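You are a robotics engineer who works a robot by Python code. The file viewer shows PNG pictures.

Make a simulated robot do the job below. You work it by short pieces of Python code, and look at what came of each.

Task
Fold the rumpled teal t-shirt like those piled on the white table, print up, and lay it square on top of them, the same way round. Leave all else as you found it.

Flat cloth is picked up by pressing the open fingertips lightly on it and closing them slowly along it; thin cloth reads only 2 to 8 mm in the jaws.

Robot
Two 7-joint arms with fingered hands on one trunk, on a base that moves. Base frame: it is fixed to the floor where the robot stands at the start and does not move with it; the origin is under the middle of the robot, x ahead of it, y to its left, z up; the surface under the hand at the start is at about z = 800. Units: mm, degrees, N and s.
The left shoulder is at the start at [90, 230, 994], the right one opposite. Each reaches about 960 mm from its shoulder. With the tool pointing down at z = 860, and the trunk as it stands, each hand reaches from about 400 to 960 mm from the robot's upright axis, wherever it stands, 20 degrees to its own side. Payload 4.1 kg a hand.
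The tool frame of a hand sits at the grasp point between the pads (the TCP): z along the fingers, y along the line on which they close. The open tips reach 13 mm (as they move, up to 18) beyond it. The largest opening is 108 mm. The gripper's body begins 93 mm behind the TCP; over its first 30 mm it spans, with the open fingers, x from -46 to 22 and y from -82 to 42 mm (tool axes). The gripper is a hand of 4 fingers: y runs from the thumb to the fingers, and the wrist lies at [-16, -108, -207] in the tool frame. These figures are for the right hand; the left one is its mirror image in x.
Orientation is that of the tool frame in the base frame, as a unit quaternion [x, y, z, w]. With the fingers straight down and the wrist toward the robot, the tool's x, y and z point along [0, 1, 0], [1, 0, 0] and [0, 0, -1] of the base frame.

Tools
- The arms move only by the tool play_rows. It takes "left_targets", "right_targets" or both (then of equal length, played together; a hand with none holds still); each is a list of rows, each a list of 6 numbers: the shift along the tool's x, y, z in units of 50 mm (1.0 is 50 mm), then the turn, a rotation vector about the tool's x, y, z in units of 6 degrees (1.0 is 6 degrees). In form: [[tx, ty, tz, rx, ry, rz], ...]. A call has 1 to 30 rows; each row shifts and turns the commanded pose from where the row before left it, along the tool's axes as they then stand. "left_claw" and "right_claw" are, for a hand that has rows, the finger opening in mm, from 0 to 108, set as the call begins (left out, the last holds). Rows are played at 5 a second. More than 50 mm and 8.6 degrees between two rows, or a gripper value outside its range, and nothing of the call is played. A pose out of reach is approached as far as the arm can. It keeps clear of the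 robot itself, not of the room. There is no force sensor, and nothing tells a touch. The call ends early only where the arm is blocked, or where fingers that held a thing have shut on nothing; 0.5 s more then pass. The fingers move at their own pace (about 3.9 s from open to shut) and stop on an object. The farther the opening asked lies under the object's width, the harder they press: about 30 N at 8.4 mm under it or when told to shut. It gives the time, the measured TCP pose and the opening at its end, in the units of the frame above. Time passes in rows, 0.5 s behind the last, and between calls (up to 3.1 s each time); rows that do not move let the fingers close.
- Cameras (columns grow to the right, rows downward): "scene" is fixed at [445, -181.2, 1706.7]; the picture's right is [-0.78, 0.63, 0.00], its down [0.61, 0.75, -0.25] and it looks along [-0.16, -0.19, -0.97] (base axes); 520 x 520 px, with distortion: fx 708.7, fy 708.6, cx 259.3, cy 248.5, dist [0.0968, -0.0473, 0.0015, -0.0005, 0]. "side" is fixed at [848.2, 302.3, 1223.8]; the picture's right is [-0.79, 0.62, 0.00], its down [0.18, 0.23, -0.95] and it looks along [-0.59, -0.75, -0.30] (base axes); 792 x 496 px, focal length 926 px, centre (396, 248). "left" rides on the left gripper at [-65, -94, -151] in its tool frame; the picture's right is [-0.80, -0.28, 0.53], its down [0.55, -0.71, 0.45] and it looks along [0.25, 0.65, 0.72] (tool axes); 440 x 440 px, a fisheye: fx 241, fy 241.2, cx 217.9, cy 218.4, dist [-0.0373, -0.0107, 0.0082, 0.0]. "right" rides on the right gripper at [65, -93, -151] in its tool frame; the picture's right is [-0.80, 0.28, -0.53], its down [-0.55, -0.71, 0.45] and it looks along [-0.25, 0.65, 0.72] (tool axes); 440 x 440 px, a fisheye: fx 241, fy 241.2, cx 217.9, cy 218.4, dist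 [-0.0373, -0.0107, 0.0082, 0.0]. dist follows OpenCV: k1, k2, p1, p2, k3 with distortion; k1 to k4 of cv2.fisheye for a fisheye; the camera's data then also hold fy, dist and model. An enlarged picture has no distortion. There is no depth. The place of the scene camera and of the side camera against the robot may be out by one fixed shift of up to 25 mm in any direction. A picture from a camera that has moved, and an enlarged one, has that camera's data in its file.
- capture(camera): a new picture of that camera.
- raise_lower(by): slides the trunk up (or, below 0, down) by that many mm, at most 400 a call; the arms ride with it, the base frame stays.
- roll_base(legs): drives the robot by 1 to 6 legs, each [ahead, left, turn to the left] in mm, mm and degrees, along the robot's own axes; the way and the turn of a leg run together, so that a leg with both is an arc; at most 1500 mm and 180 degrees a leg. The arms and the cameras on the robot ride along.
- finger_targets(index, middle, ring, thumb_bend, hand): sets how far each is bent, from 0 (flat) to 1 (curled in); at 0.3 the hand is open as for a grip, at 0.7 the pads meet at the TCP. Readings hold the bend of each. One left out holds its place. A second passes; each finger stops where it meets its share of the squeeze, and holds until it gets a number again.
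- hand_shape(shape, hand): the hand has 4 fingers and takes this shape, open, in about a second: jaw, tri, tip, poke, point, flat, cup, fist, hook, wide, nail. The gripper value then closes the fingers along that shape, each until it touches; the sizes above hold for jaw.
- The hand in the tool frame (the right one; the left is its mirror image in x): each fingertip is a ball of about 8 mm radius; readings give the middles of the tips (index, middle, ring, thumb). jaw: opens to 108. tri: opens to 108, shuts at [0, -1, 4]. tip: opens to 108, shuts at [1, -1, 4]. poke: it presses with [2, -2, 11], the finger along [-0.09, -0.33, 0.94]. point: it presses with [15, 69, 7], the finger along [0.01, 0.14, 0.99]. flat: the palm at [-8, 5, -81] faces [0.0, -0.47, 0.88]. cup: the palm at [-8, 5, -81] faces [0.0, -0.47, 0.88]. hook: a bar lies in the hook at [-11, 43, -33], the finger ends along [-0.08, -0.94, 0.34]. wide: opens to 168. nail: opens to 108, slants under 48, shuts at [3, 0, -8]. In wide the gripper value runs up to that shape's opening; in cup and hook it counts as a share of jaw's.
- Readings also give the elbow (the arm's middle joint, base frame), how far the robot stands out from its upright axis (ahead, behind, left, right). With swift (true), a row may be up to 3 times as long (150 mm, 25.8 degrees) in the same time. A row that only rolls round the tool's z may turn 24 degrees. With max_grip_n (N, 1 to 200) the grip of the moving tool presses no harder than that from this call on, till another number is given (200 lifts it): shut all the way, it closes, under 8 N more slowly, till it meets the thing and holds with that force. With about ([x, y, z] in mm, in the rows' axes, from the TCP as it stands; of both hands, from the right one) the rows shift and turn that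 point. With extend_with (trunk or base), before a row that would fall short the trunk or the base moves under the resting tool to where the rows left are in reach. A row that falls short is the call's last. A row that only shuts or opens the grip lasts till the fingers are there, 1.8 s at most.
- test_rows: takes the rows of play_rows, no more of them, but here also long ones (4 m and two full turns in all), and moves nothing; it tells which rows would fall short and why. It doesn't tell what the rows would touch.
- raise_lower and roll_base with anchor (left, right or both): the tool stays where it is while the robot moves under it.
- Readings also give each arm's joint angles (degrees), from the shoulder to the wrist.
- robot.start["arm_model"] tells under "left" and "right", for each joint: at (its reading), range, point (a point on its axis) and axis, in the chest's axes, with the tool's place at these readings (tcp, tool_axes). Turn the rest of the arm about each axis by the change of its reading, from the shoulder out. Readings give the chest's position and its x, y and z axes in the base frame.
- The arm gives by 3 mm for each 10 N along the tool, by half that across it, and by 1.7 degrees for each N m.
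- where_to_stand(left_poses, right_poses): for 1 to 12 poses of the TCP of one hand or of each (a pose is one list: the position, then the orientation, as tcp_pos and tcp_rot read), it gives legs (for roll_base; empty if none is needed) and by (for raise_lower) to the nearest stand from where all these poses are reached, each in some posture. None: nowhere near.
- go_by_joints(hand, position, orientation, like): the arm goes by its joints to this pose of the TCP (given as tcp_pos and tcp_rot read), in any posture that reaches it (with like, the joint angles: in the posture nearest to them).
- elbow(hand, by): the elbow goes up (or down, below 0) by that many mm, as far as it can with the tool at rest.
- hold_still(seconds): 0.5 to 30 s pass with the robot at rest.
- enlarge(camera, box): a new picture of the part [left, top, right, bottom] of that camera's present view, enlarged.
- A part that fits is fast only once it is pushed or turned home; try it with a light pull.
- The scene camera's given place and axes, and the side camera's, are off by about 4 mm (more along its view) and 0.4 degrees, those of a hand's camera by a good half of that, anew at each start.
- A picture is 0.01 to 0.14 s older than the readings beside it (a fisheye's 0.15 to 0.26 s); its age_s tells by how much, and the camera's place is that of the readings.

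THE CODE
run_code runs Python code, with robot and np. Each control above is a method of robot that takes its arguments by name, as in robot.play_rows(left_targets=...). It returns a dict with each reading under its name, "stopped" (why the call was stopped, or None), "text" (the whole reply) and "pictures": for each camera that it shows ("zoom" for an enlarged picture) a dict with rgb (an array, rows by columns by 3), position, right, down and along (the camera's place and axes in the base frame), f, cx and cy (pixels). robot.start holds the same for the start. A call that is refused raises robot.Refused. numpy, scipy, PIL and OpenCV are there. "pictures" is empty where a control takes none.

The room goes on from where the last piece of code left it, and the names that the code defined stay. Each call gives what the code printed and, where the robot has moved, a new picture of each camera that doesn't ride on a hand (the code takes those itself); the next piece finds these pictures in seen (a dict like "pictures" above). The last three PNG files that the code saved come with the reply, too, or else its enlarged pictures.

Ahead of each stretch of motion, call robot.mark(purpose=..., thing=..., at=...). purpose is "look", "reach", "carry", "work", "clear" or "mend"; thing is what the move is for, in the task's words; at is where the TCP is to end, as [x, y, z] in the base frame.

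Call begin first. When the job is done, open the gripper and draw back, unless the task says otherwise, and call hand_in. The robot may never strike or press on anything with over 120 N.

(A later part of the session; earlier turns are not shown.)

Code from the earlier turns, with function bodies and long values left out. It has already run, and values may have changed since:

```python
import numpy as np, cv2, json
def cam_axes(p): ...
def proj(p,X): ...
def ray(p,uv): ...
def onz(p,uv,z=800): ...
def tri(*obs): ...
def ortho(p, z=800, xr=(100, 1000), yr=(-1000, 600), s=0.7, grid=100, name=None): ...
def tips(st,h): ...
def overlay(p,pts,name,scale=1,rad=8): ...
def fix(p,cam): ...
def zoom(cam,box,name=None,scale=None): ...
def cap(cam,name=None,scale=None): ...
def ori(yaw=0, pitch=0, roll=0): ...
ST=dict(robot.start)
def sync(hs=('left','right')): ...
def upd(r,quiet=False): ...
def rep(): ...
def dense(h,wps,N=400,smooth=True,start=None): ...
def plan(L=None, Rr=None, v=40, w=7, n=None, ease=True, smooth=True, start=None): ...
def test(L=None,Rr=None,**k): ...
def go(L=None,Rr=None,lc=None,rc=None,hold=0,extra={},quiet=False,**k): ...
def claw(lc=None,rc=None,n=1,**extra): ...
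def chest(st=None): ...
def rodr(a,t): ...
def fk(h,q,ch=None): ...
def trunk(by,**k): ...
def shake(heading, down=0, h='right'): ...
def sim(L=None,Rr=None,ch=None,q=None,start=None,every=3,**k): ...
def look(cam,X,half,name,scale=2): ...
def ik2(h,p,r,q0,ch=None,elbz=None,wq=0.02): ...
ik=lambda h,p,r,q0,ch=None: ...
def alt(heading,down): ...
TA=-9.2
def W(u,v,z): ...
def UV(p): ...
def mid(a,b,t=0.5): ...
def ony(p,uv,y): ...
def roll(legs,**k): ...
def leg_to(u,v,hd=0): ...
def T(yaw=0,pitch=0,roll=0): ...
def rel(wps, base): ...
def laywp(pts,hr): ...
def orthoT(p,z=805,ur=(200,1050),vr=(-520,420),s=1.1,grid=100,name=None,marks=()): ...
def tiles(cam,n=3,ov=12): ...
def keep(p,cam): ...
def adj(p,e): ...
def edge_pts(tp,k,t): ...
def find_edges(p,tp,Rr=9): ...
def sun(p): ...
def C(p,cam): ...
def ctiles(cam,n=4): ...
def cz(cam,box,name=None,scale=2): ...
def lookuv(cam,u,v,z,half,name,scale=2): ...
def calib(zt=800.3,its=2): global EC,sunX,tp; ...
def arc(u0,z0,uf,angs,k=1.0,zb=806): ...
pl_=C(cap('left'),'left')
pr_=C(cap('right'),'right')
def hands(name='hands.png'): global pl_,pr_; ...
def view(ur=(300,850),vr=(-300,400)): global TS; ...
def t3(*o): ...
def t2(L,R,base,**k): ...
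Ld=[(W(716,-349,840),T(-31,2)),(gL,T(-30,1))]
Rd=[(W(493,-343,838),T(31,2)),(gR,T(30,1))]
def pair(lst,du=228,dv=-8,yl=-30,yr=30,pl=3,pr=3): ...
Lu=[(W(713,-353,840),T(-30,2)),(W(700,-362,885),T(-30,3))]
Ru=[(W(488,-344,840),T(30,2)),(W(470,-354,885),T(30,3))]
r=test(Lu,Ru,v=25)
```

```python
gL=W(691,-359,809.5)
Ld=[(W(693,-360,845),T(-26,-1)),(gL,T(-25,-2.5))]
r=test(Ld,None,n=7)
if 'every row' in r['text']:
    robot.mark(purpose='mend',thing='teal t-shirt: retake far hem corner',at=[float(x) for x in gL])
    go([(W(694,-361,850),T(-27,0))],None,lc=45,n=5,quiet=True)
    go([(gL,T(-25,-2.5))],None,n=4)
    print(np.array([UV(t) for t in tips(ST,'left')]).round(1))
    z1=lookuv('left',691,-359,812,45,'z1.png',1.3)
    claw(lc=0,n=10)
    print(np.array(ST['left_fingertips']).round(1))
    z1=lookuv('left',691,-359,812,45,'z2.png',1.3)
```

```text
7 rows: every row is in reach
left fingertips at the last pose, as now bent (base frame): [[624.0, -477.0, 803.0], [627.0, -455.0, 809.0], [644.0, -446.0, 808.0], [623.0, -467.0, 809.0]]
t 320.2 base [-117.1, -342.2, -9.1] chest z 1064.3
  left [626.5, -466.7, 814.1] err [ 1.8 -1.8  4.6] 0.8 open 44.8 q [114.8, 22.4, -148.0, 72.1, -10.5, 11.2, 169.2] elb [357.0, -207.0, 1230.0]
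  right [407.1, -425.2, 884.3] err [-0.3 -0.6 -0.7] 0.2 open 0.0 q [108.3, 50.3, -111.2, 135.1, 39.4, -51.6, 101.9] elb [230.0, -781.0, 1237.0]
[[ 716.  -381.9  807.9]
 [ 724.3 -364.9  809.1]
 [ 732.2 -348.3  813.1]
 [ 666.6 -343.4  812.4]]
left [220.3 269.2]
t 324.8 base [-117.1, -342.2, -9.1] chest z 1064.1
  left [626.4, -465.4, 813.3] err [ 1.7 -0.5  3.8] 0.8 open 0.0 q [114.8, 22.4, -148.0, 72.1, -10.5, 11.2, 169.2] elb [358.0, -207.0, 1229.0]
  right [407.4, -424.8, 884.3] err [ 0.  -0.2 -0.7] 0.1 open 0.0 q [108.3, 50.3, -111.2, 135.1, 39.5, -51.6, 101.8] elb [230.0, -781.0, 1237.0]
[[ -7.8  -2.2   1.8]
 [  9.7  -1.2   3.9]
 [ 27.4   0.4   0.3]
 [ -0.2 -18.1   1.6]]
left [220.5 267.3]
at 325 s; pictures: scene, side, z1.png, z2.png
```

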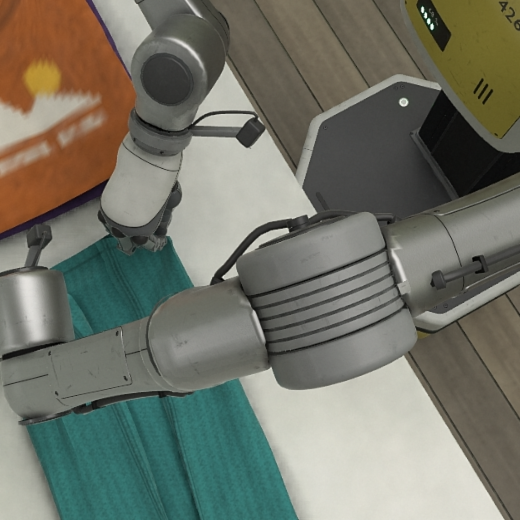

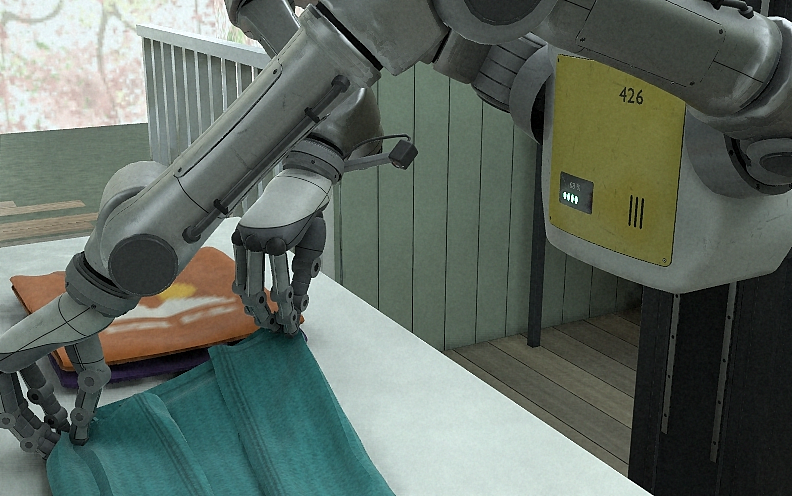

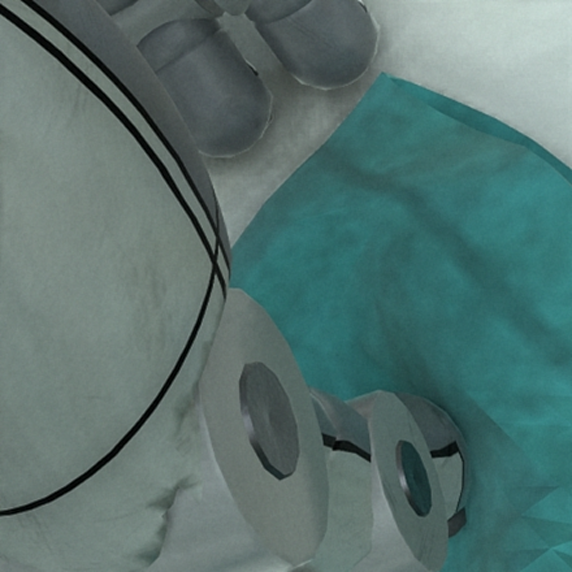

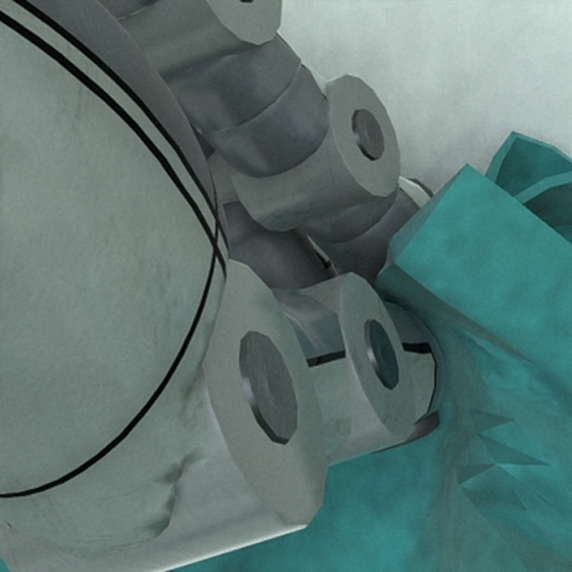

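```python
Lu=[(W(693,-361,840),T(-28,1)),(W(696,-364,885),T(-33,4))]
r=test(Lu,None,v=22)
if 'every row' in r['text']:
    robot.mark(purpose='carry',thing='teal t-shirt: draw the hem half onto the pile',at=[float(x) for x in W(648,-770,852)])
    go(Lu,None,v=22)
    hands()
    z3=cz('side',[0,280,340,496],'z2.png',1.8);
```

```text
5 rows: every row is in reach
left fingertips at the last pose, as now bent (base frame): [[622.0, -476.0, 881.0], [635.0, -465.0, 880.0], [648.0, -452.0, 884.0], [616.0, -460.0, 881.0]]
t 326.3 base [-117.1, -342.2, -9.1] chest z 1064.1
  left [629.2, -471.4, 883.9] err [ 0.3 -0.8 -1.1] 0.4 open 0.0 q [118.0, 30.1, -141.3, 76.8, -14.3, 9.2, 161.4] elb [350.0, -166.0, 1263.0]
  right [407.8, -425.0, 884.1] err [ 0.4 -0.4 -0.9] 0.1 open 0.0 q [108.4, 50.3, -111.2, 135.2, 39.5, -51.7, 101.9] elb [229.0, -781.0, 1237.0]
at 327 s; pictures: scene, side, hands.png, z2.png
```

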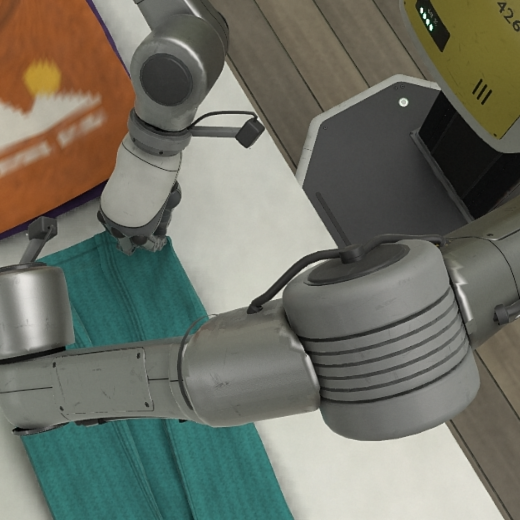

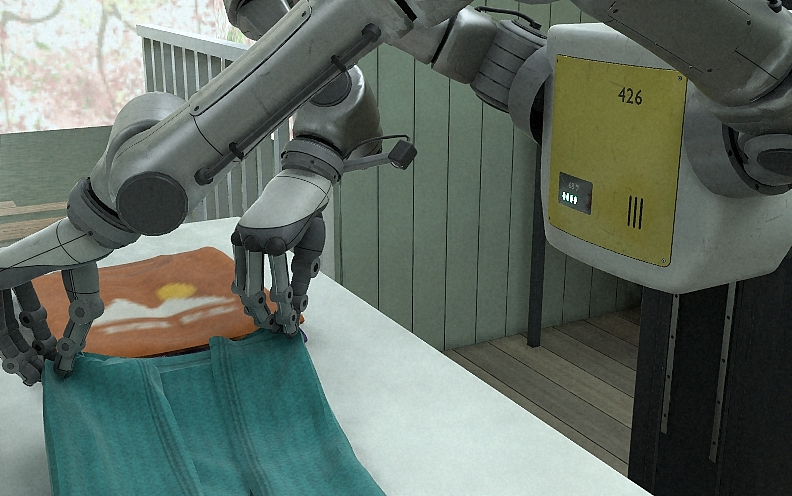

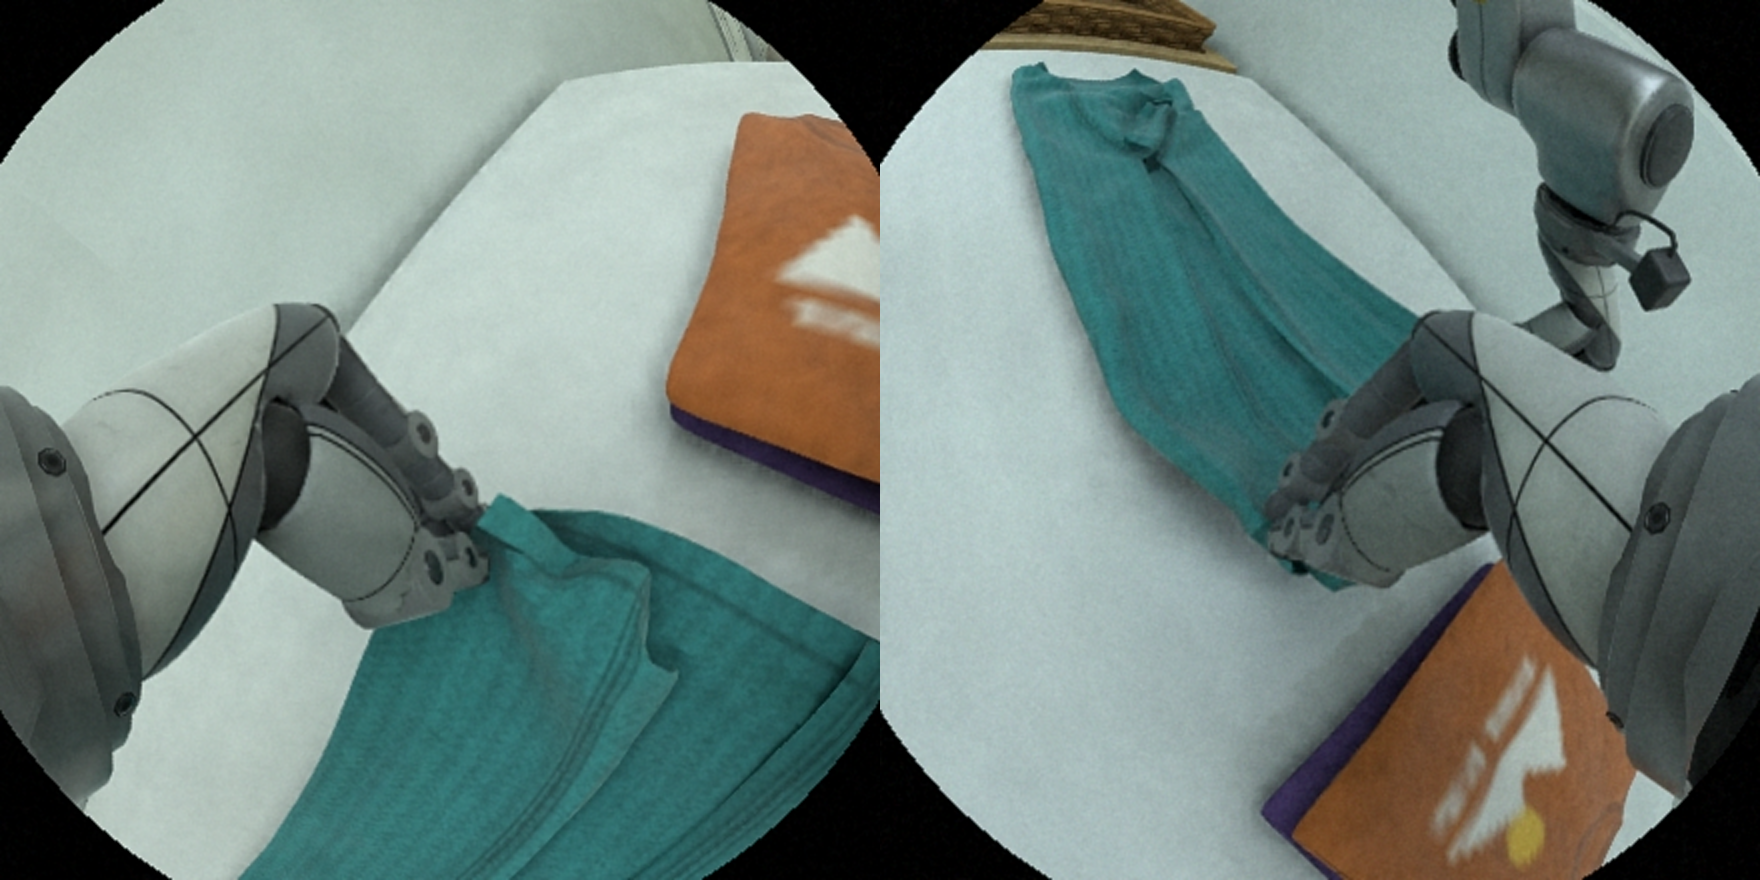

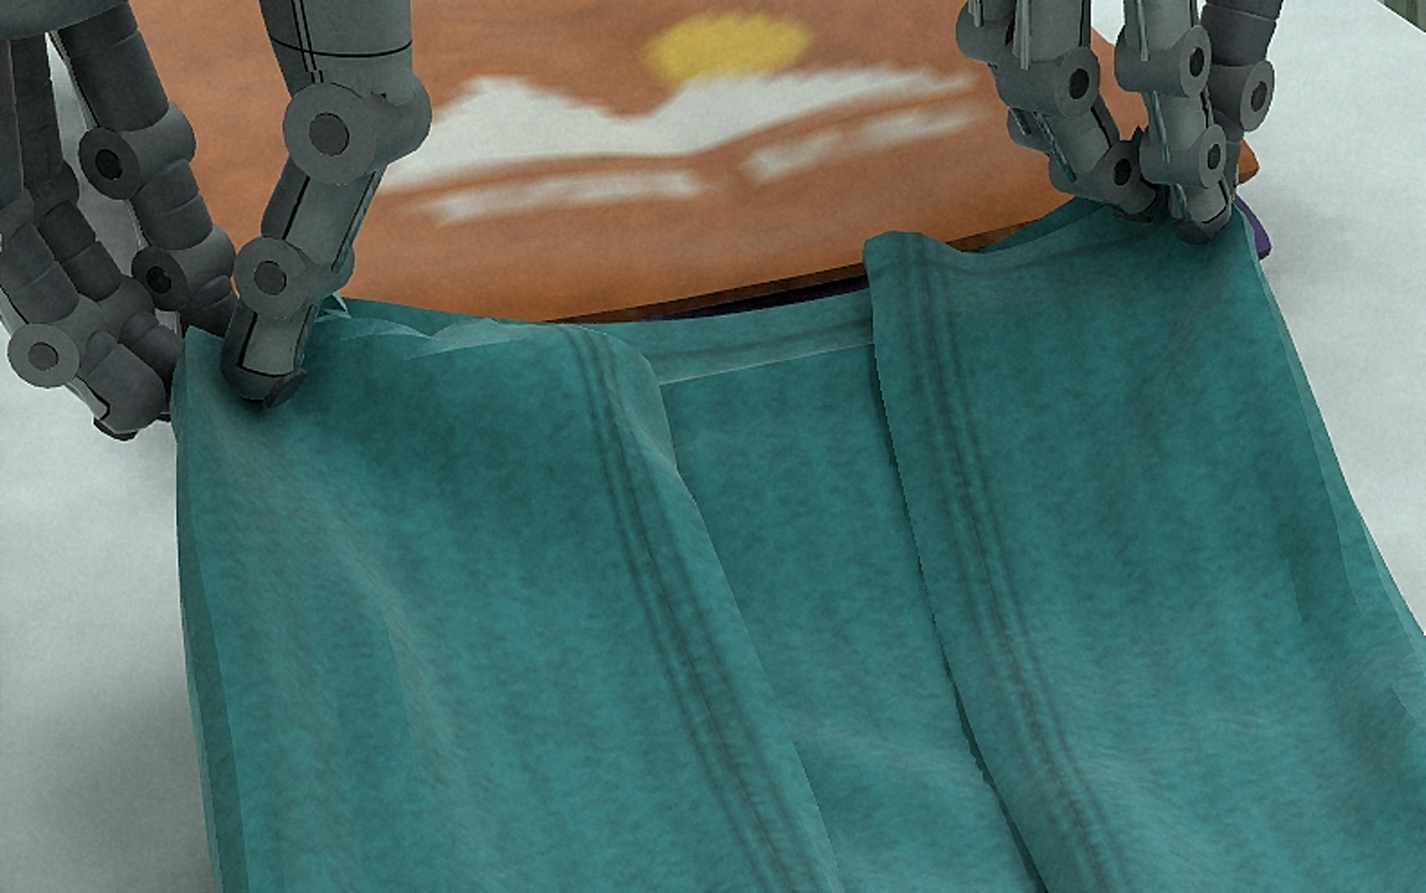

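```python
Lu,Ru=pair([(440,-378,950),(415,-400,1025),(405,-412,1090)],du=234,dv=-8,yl=-38,pl=6)
r=test(Lu,Ru,v=30)
sim(Lu,Ru,v=30)
for b in [(-110,-570,0),(-110,-600,0)]:
    L2,R2=pair([(b[0]+467,b[1]-60,1090),(400,-690,1010),(415,-745,920),(418,-762,852)],du=234,dv=-8,yl=-38,pl=6)
    print(b,t2(Lu+rel(L2,b),Ru+rel(R2,b),(UV(np.r_[ST['robot x, y, heading'][:2],0])[0],UV(np.r_[ST['robot x, y, heading'][:2],0])[1],ST['robot x, y, heading'][2]-TA)))
```

```text
9 rows: every row is in reach
left fingertips at the last pose, as now bent (base frame): [[557.0, -522.0, 1086.0], [571.0, -512.0, 1085.0], [584.0, -500.0, 1089.0], [553.0, -506.0, 1085.0]]
right fingertips at the last pose, as now bent (base frame): [[336.0, -461.0, 1085.0], [343.0, -480.0, 1086.0], [344.0, -498.0, 1089.0], [329.0, -473.0, 1086.0]]
left 2 [ 606.4 -486.9  942.8] q [ 122.   33. -138.   79.  -15.   13.  159.] e 0.0 elb [ 337. -153. 1291.] wr [ 530. -382. 1138.]
left 5 [ 575.5 -506.4 1024.6] q [ 132.   33. -139.   81.  -13.   18.  163.] e 0.0 elb [ 299. -161. 1344.] wr [ 500. -401. 1219.]
left 8 [ 563.6 -516.8 1090. ] q [ 137.   33. -139.   78.  -11.   25.  164.] e 0.0 elb [ 274. -165. 1370.] wr [ 488. -411. 1285.]
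right 2 [ 377.1 -441.6  942.8] q [ 116.   57. -110.  142.   48.  -50.   98.] e 0.0 elb [ 187. -800. 1284.] wr [ 272. -499. 1144.]
right 5 [ 345.8 -461.1 1024.6] q [ 155.   54. -144.  143.   50.  -22.  108.] e 0.0 elb [  60. -723. 1433.] wr [ 240. -519. 1226.]
right 8 [ 333.9 -471.5 1090. ] q [ 169.   55. -145.  142.   86.  -17.   80.] e 0.0 elb [ -13. -704. 1461.] wr [ 228. -529. 1291.]
(-110, -570, 0) every row is in reach
(-110, -600, 0) every row is in reach
at 327 s; pictures: scene, side
```

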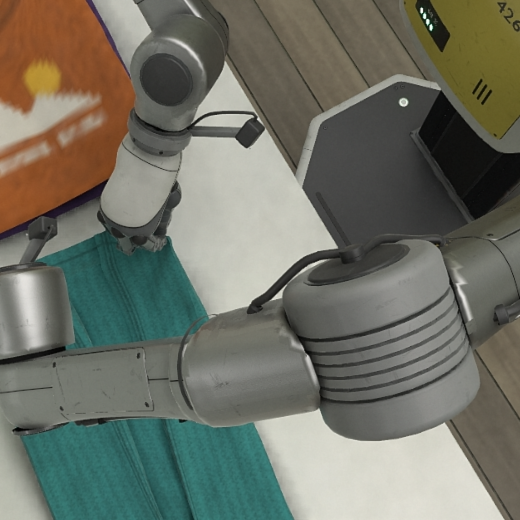

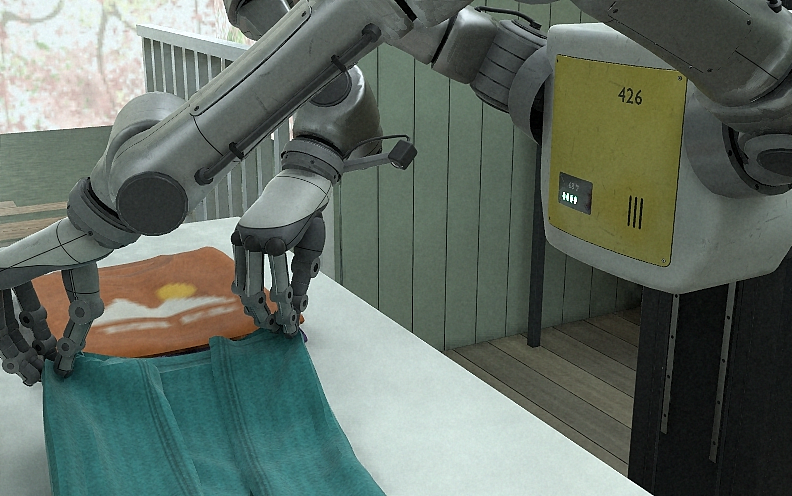

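```python
Lu=[(W(694,-385,950),T(-37,6)),(W(692,-405,1020),T(-40,8)),(W(690,-418,1075),T(-42,9))]
Ru=[(W(462,-377,950),T(31,-2)),(W(458,-397,1020),T(32,-6)),(W(456,-410,1075),T(33,-8))]
r=test(Lu,Ru,v=30)
sim(Lu,Ru,v=30)
if 'every row' in r['text']:
    go(Lu,Ru,v=30)
    hands()
    TS=[C(p,'scene') for p in tiles('scene',2)]
    orthoT([pr_],z=810,ur=(350,800),vr=(-400,350),s=1.5,grid=50,name='o2.png');
```

```text
9 rows: every row is in reach
left fingertips at the last pose, as now bent (base frame): [[607.0, -528.0, 1071.0], [622.0, -519.0, 1070.0], [635.0, -507.0, 1074.0], [605.0, -512.0, 1069.0]]
right fingertips at the last pose, as now bent (base frame): [[385.0, -468.0, 1068.0], [393.0, -486.0, 1069.0], [396.0, -503.0, 1074.0], [379.0, -479.0, 1072.0]]
left 2 [ 624.2 -488.3  940.8] q [ 121.   32. -138.   75.  -14.   14.  159.] e 0.0 elb [ 343. -159. 1280.] wr [ 546. -385. 1136.]
left 5 [ 618.6 -509.7 1017. ] q [ 125.   33. -135.   72.  -13.   21.  157.] e 0.0 elb [ 327. -157. 1306.] wr [ 542. -397. 1207.]
left 8 [ 614.3 -522.9 1075. ] q [ 127.   33. -133.   68.  -11.   27.  155.] e 0.0 elb [ 316. -160. 1323.] wr [ 540. -404. 1262.]
right 2 [ 397.1 -443.2  940.8] q [ 119.   55. -112.  136.   58.  -46.   91.] e 0.0 elb [ 191. -785. 1295.] wr [ 307. -497. 1150.]
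right 5 [ 388.9 -464.4 1017. ] q [ 129.   60. -108.  133.   87.  -45.   70.] e 0.0 elb [ 141. -788. 1344.] wr [ 315. -513. 1234.]
right 8 [ 384.6 -477.6 1075. ] q [ 133.   63. -103.  127.  104.  -52.   56.] e 0.0 elb [ 116. -793. 1360.] wr [ 319. -524. 1295.]
t 329.0 base [-117.1, -342.1, -9.1] chest z 1065.3
  left [614.9, -524.9, 1074.5] err [ 0.6 -2.  -0.5] 0.2 open 0.0 q [128.0, 33.2, -133.4, 68.7, -10.5, 26.6, 154.4] elb [311.0, -161.0, 1328.0]
  right [385.2, -478.0, 1073.9] err [ 0.6 -0.4 -1.1] 0.1 open 0.0 q [136.4, 61.9, -106.8, 127.4, 104.4, -49.1, 55.8] elb [107.0, -786.0, 1372.0]
at 330 s; pictures: scene, side, hands.png, o2.png
```

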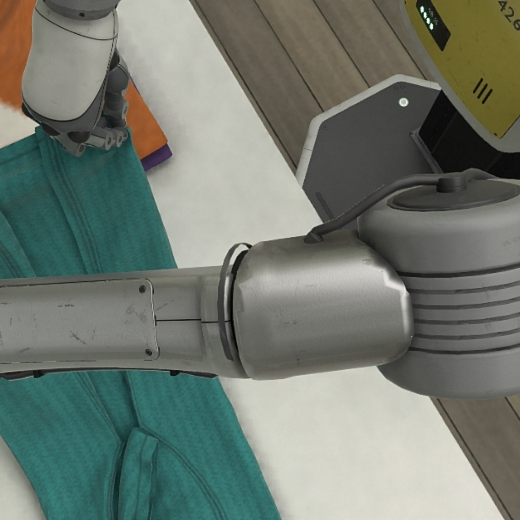

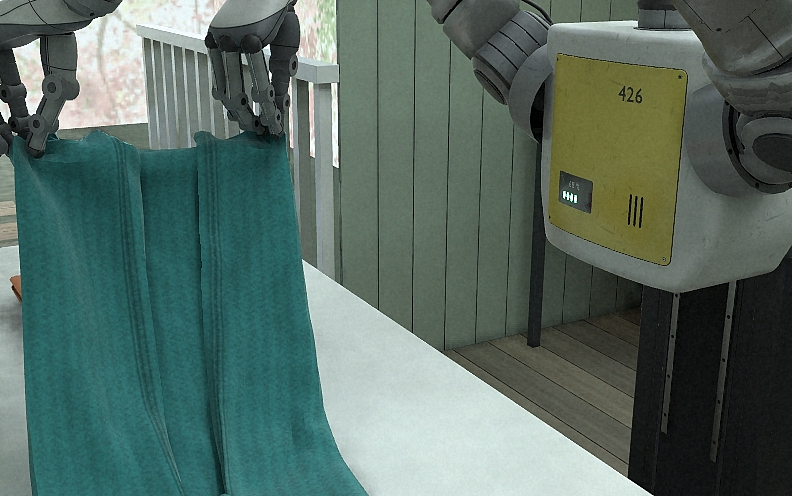

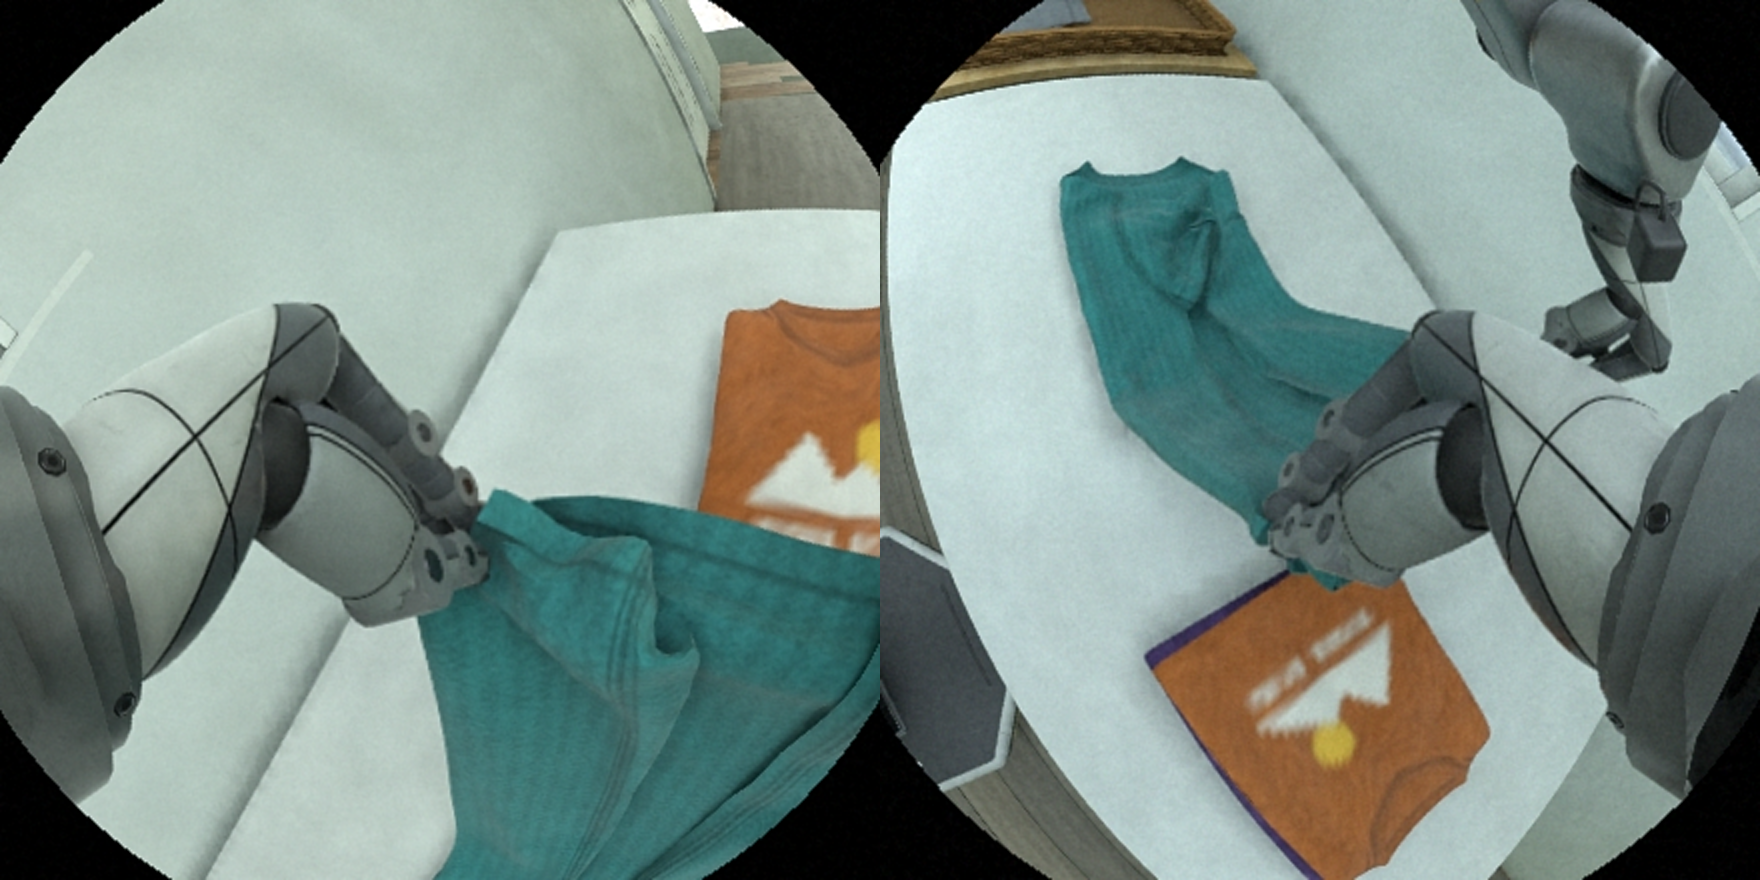

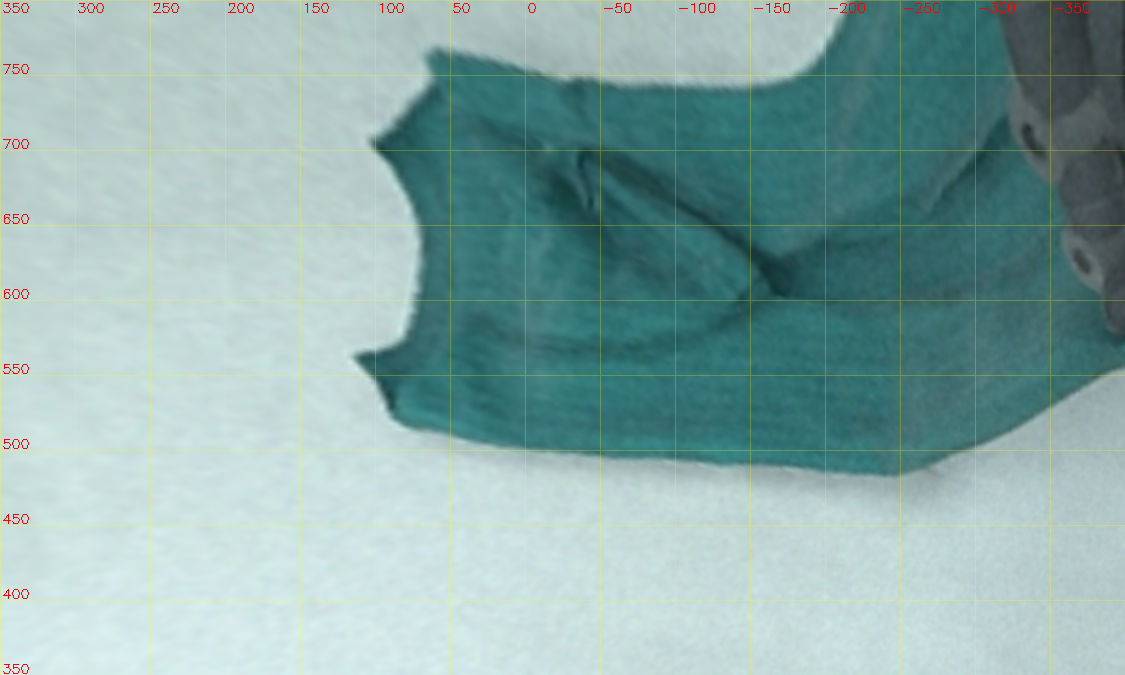

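```python
b0=UV(np.r_[ST['robot x, y, heading'][:2],0]); print(b0, ST['robot x, y, heading'][2]-TA)
robot.mark(purpose='carry',thing='teal t-shirt: draw the hem half onto the pile',at=[float(x) for x in W(384,-595,1075)])
r=roll([[-72,-70,0],[0,-115,0]])
print(r.get('stopped'),UV(np.array(ST['left_tcp_pos'])),UV(np.array(ST['right_tcp_pos'])))
hands()
TS=[C(p,'scene') for p in tiles('scene',2)]
orthoT(TS,z=808,ur=(300,800),vr=(-650,50),s=1.5,grid=50,name='o1.png')
orthoT([pr_],z=810,ur=(350,800),vr=(-650,50),s=1.5,grid=50,name='o2.png');
```

```text
[ -60.9 -356.4    0. ] 0.09999999999999964
t 332.2 base [-218.3, -509.5, -9.0] chest z 1065.3
  left [515.0, -697.0, 1074.1] err [0. 0. 0.] 0.0 open 0.0 q [128.1, 33.2, -133.4, 68.8, -10.5, 26.5, 154.5] elb [211.0, -334.0, 1328.1]
  right [285.1, -650.5, 1073.9] err [0. 0. 0.] 0.0 open 0.0 q [136.4, 61.9, -106.8, 127.5, 104.5, -49.2, 55.8] elb [7.0, -959.0, 1372.0]
None [ 619.8 -605.7 1074.1] [ 385.4 -596.6 1073.9]
at 332 s; pictures: scene, side, hands.png, o1.png, o2.png
```

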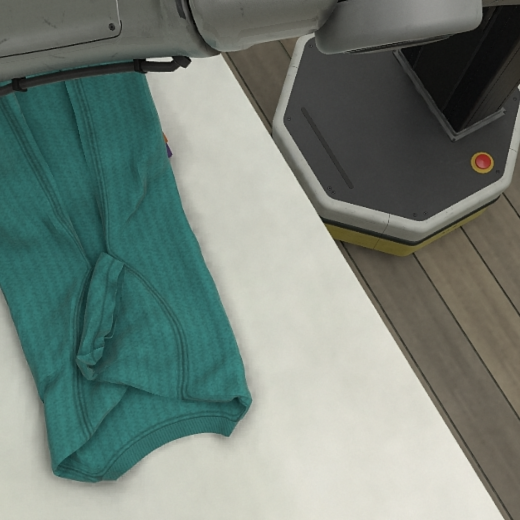

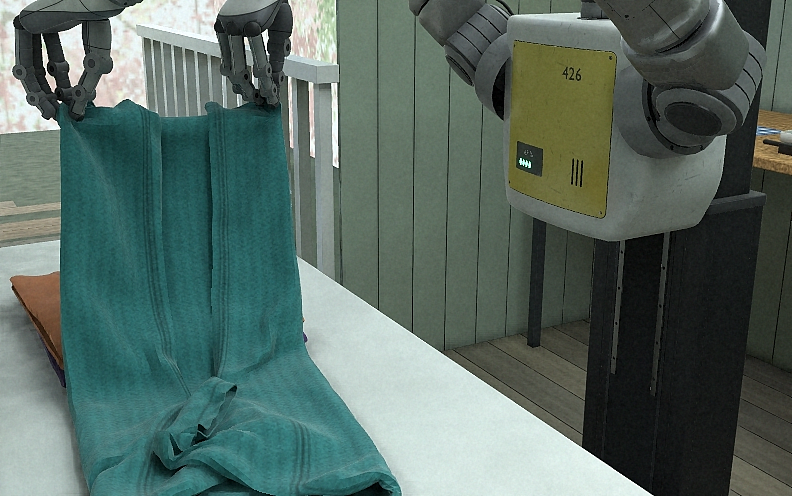

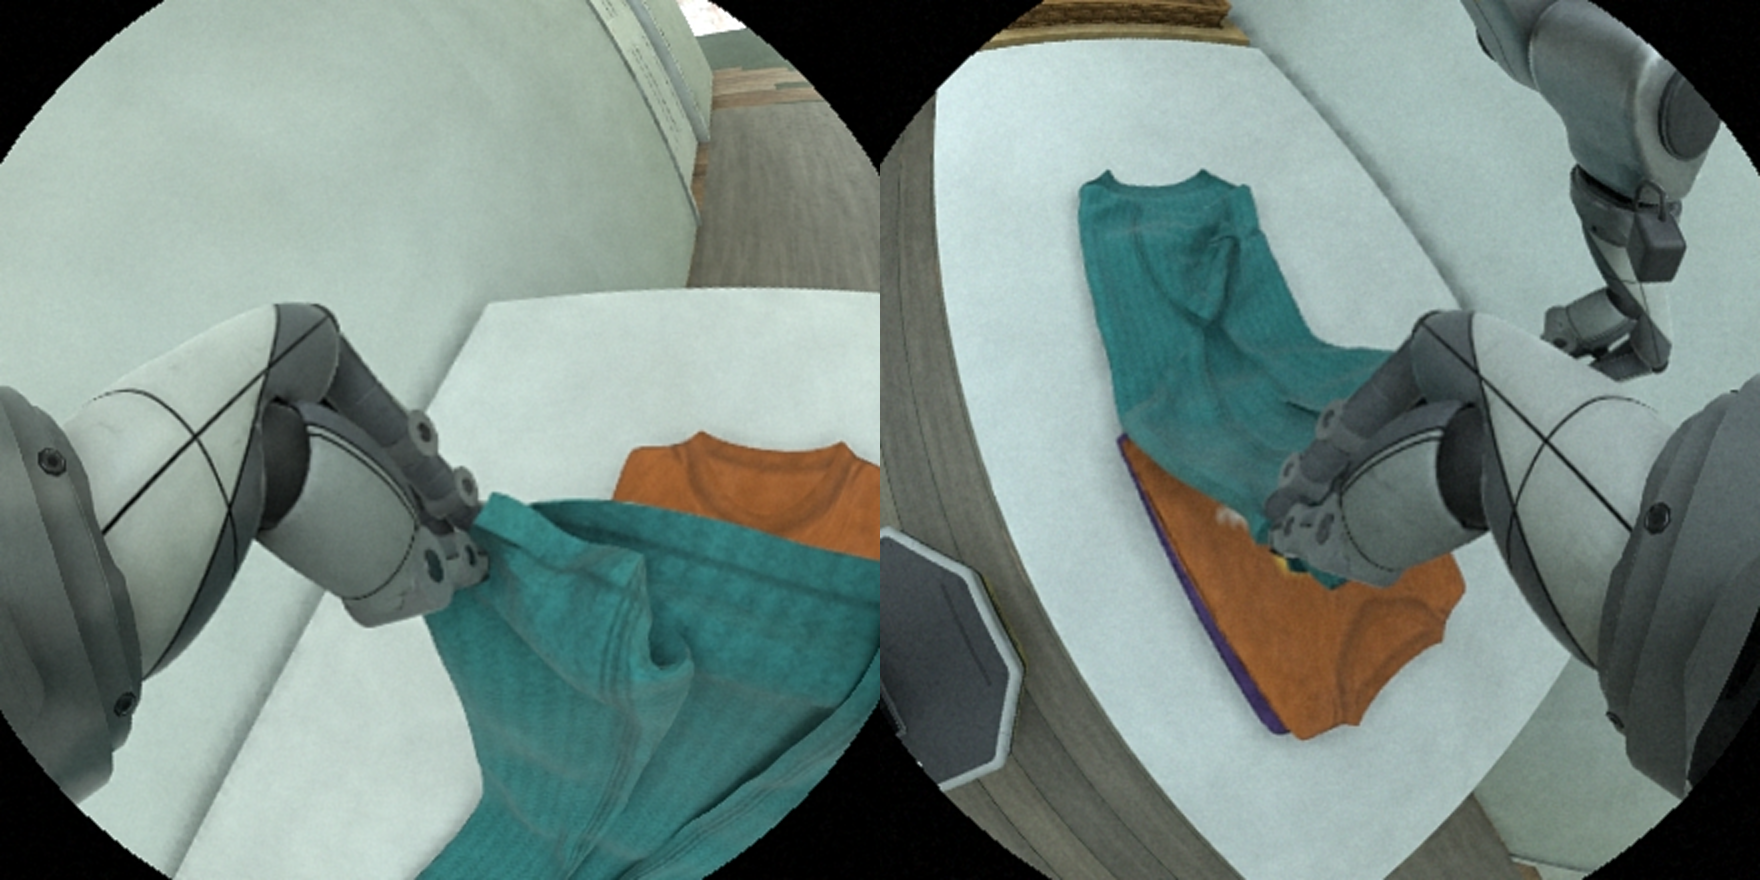

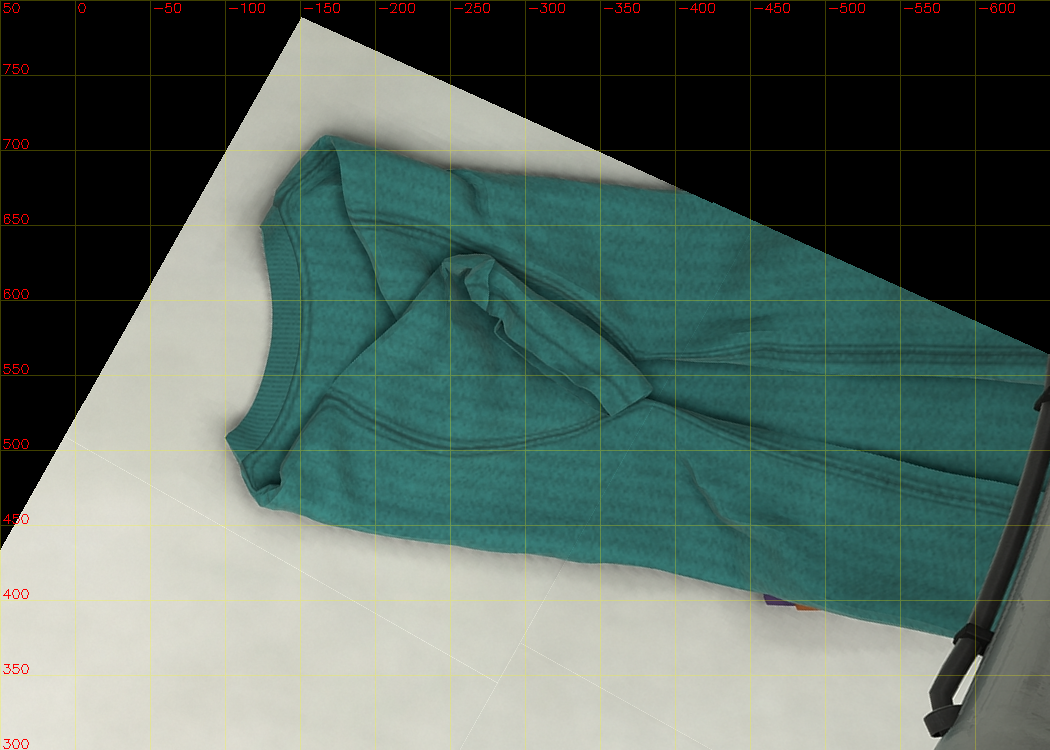

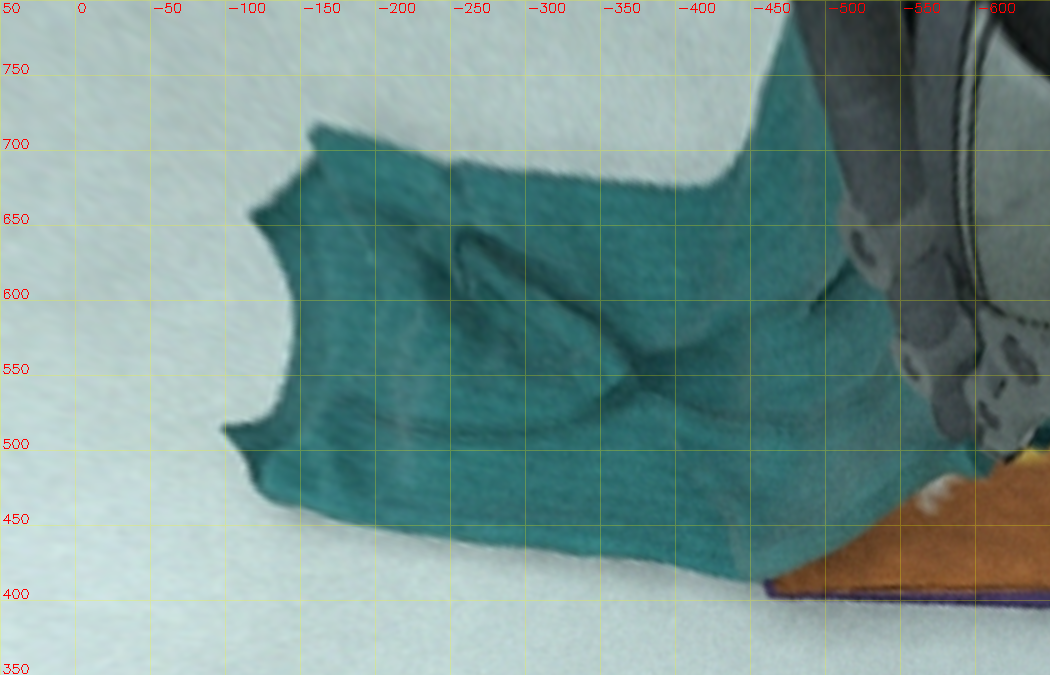

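```python
pts=[(404,-662,1040),(415,-714,973),(418,-746,907),(418,-758,866)]
Ru=[(W(u,v,z),T(y,p)) for (u,v,z),y,p in zip(pts,(32,31,30,30),(-6,-3,0,1))]
Lu=[(W(u+234,v-6,z),T(y,p)) for (u,v,z),y,p in zip(pts,(-41,-38,-35,-33),(9,8,6,5))]
r=test(Lu,Ru,v=28)
sim(Lu,Ru,v=28)
if 'every row' in r['text']:
    robot.mark(purpose='carry',thing='teal t-shirt: lay the hem half on the pile',at=[float(x) for x in Ru[-1][0]])
    go(Lu,Ru,v=28)
    hands()
    TS=[C(p,'scene') for p in tiles('scene',2)]
    orthoT(TS,z=810,ur=(300,800),vr=(-650,50),s=1.5,grid=50,name='o1.png')
    cz('side',[0,200,420,496],'z2.png',1.8);
```

```text
12 rows: every row is in reach
left fingertips at the last pose, as now bent (base frame): [[514.0, -864.0, 863.0], [528.0, -852.0, 861.0], [539.0, -838.0, 866.0], [510.0, -848.0, 863.0]]
right fingertips at the last pose, as now bent (base frame): [[293.0, -805.0, 861.0], [300.0, -823.0, 862.0], [301.0, -841.0, 866.0], [286.0, -815.0, 863.0]]
left 2 [ 521.9 -749.  1049.1] q [ 125.   25. -134.   60.   -8.   27.  157.] e 0.0 elb [ 224. -385. 1297.] wr [ 446. -631. 1237.]
left 5 [ 525.3 -802.2  992.4] q [ 121.   14. -138.   52.   -6.   26.  161.] e 0.0 elb [ 229. -442. 1253.] wr [ 446. -690. 1182.]
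left 8 [ 524.  -840.5  922.6] q [ 116.    5. -144.   42.   -3.   26.  167.] e 0.0 elb [ 227. -489. 1195.] wr [ 443. -737. 1116.]
left 11 [ 521.5 -858.4  866. ] q [ 109.   -1. -146.   32.   -5.   28.  171.] e 4.6 elb [ 228. -509. 1139.] wr [ 443. -758. 1062.]
right 2 [ 291.9 -705.3 1049. ] q [ 133.   69. -111.  130.   98.  -47.   53.] e 0.0 elb [  -7. -999. 1346.] wr [ 221. -753. 1267.]
right 5 [ 295.3 -758.9  992.4] q [ 126.   76. -116.  135.   82.  -42.   56.] e 0.0 elb [  -20. -1041.  1305.] wr [ 214. -809. 1206.]
right 8 [ 294.  -797.2  922.6] q [ 113.   81. -119.  137.   60.  -37.   64.] e 0.0 elb [  -27. -1075.  1253.] wr [ 201. -850. 1131.]
right 11 [ 291.4 -815.1  866. ] q [ 101.   82. -118.  136.   43.  -35.   71.] e 0.0 elb [  -26. -1093.  1211.] wr [ 193. -870. 1071.]
t 335.2 base [-218.3, -509.3, -9.0] chest z 1065.3
  left [521.7, -858.8, 865.5] err [ 0.2 -0.4 -0.5] 0.3 open 0.0 q [110.9, -0.7, -147.4, 35.7, -4.0, 26.1, 172.2] elb [223.0, -511.0, 1153.0]
  right [290.7, -815.6, 865.8] err [-0.7 -0.5 -0.2] 0.2 open 0.0 q [102.5, 81.5, -119.2, 136.9, 42.4, -35.0, 71.8] elb [-28.0, -1093.0, 1214.0]
at 335 s; pictures: scene, side, hands.png, o1.png, z2.png
```

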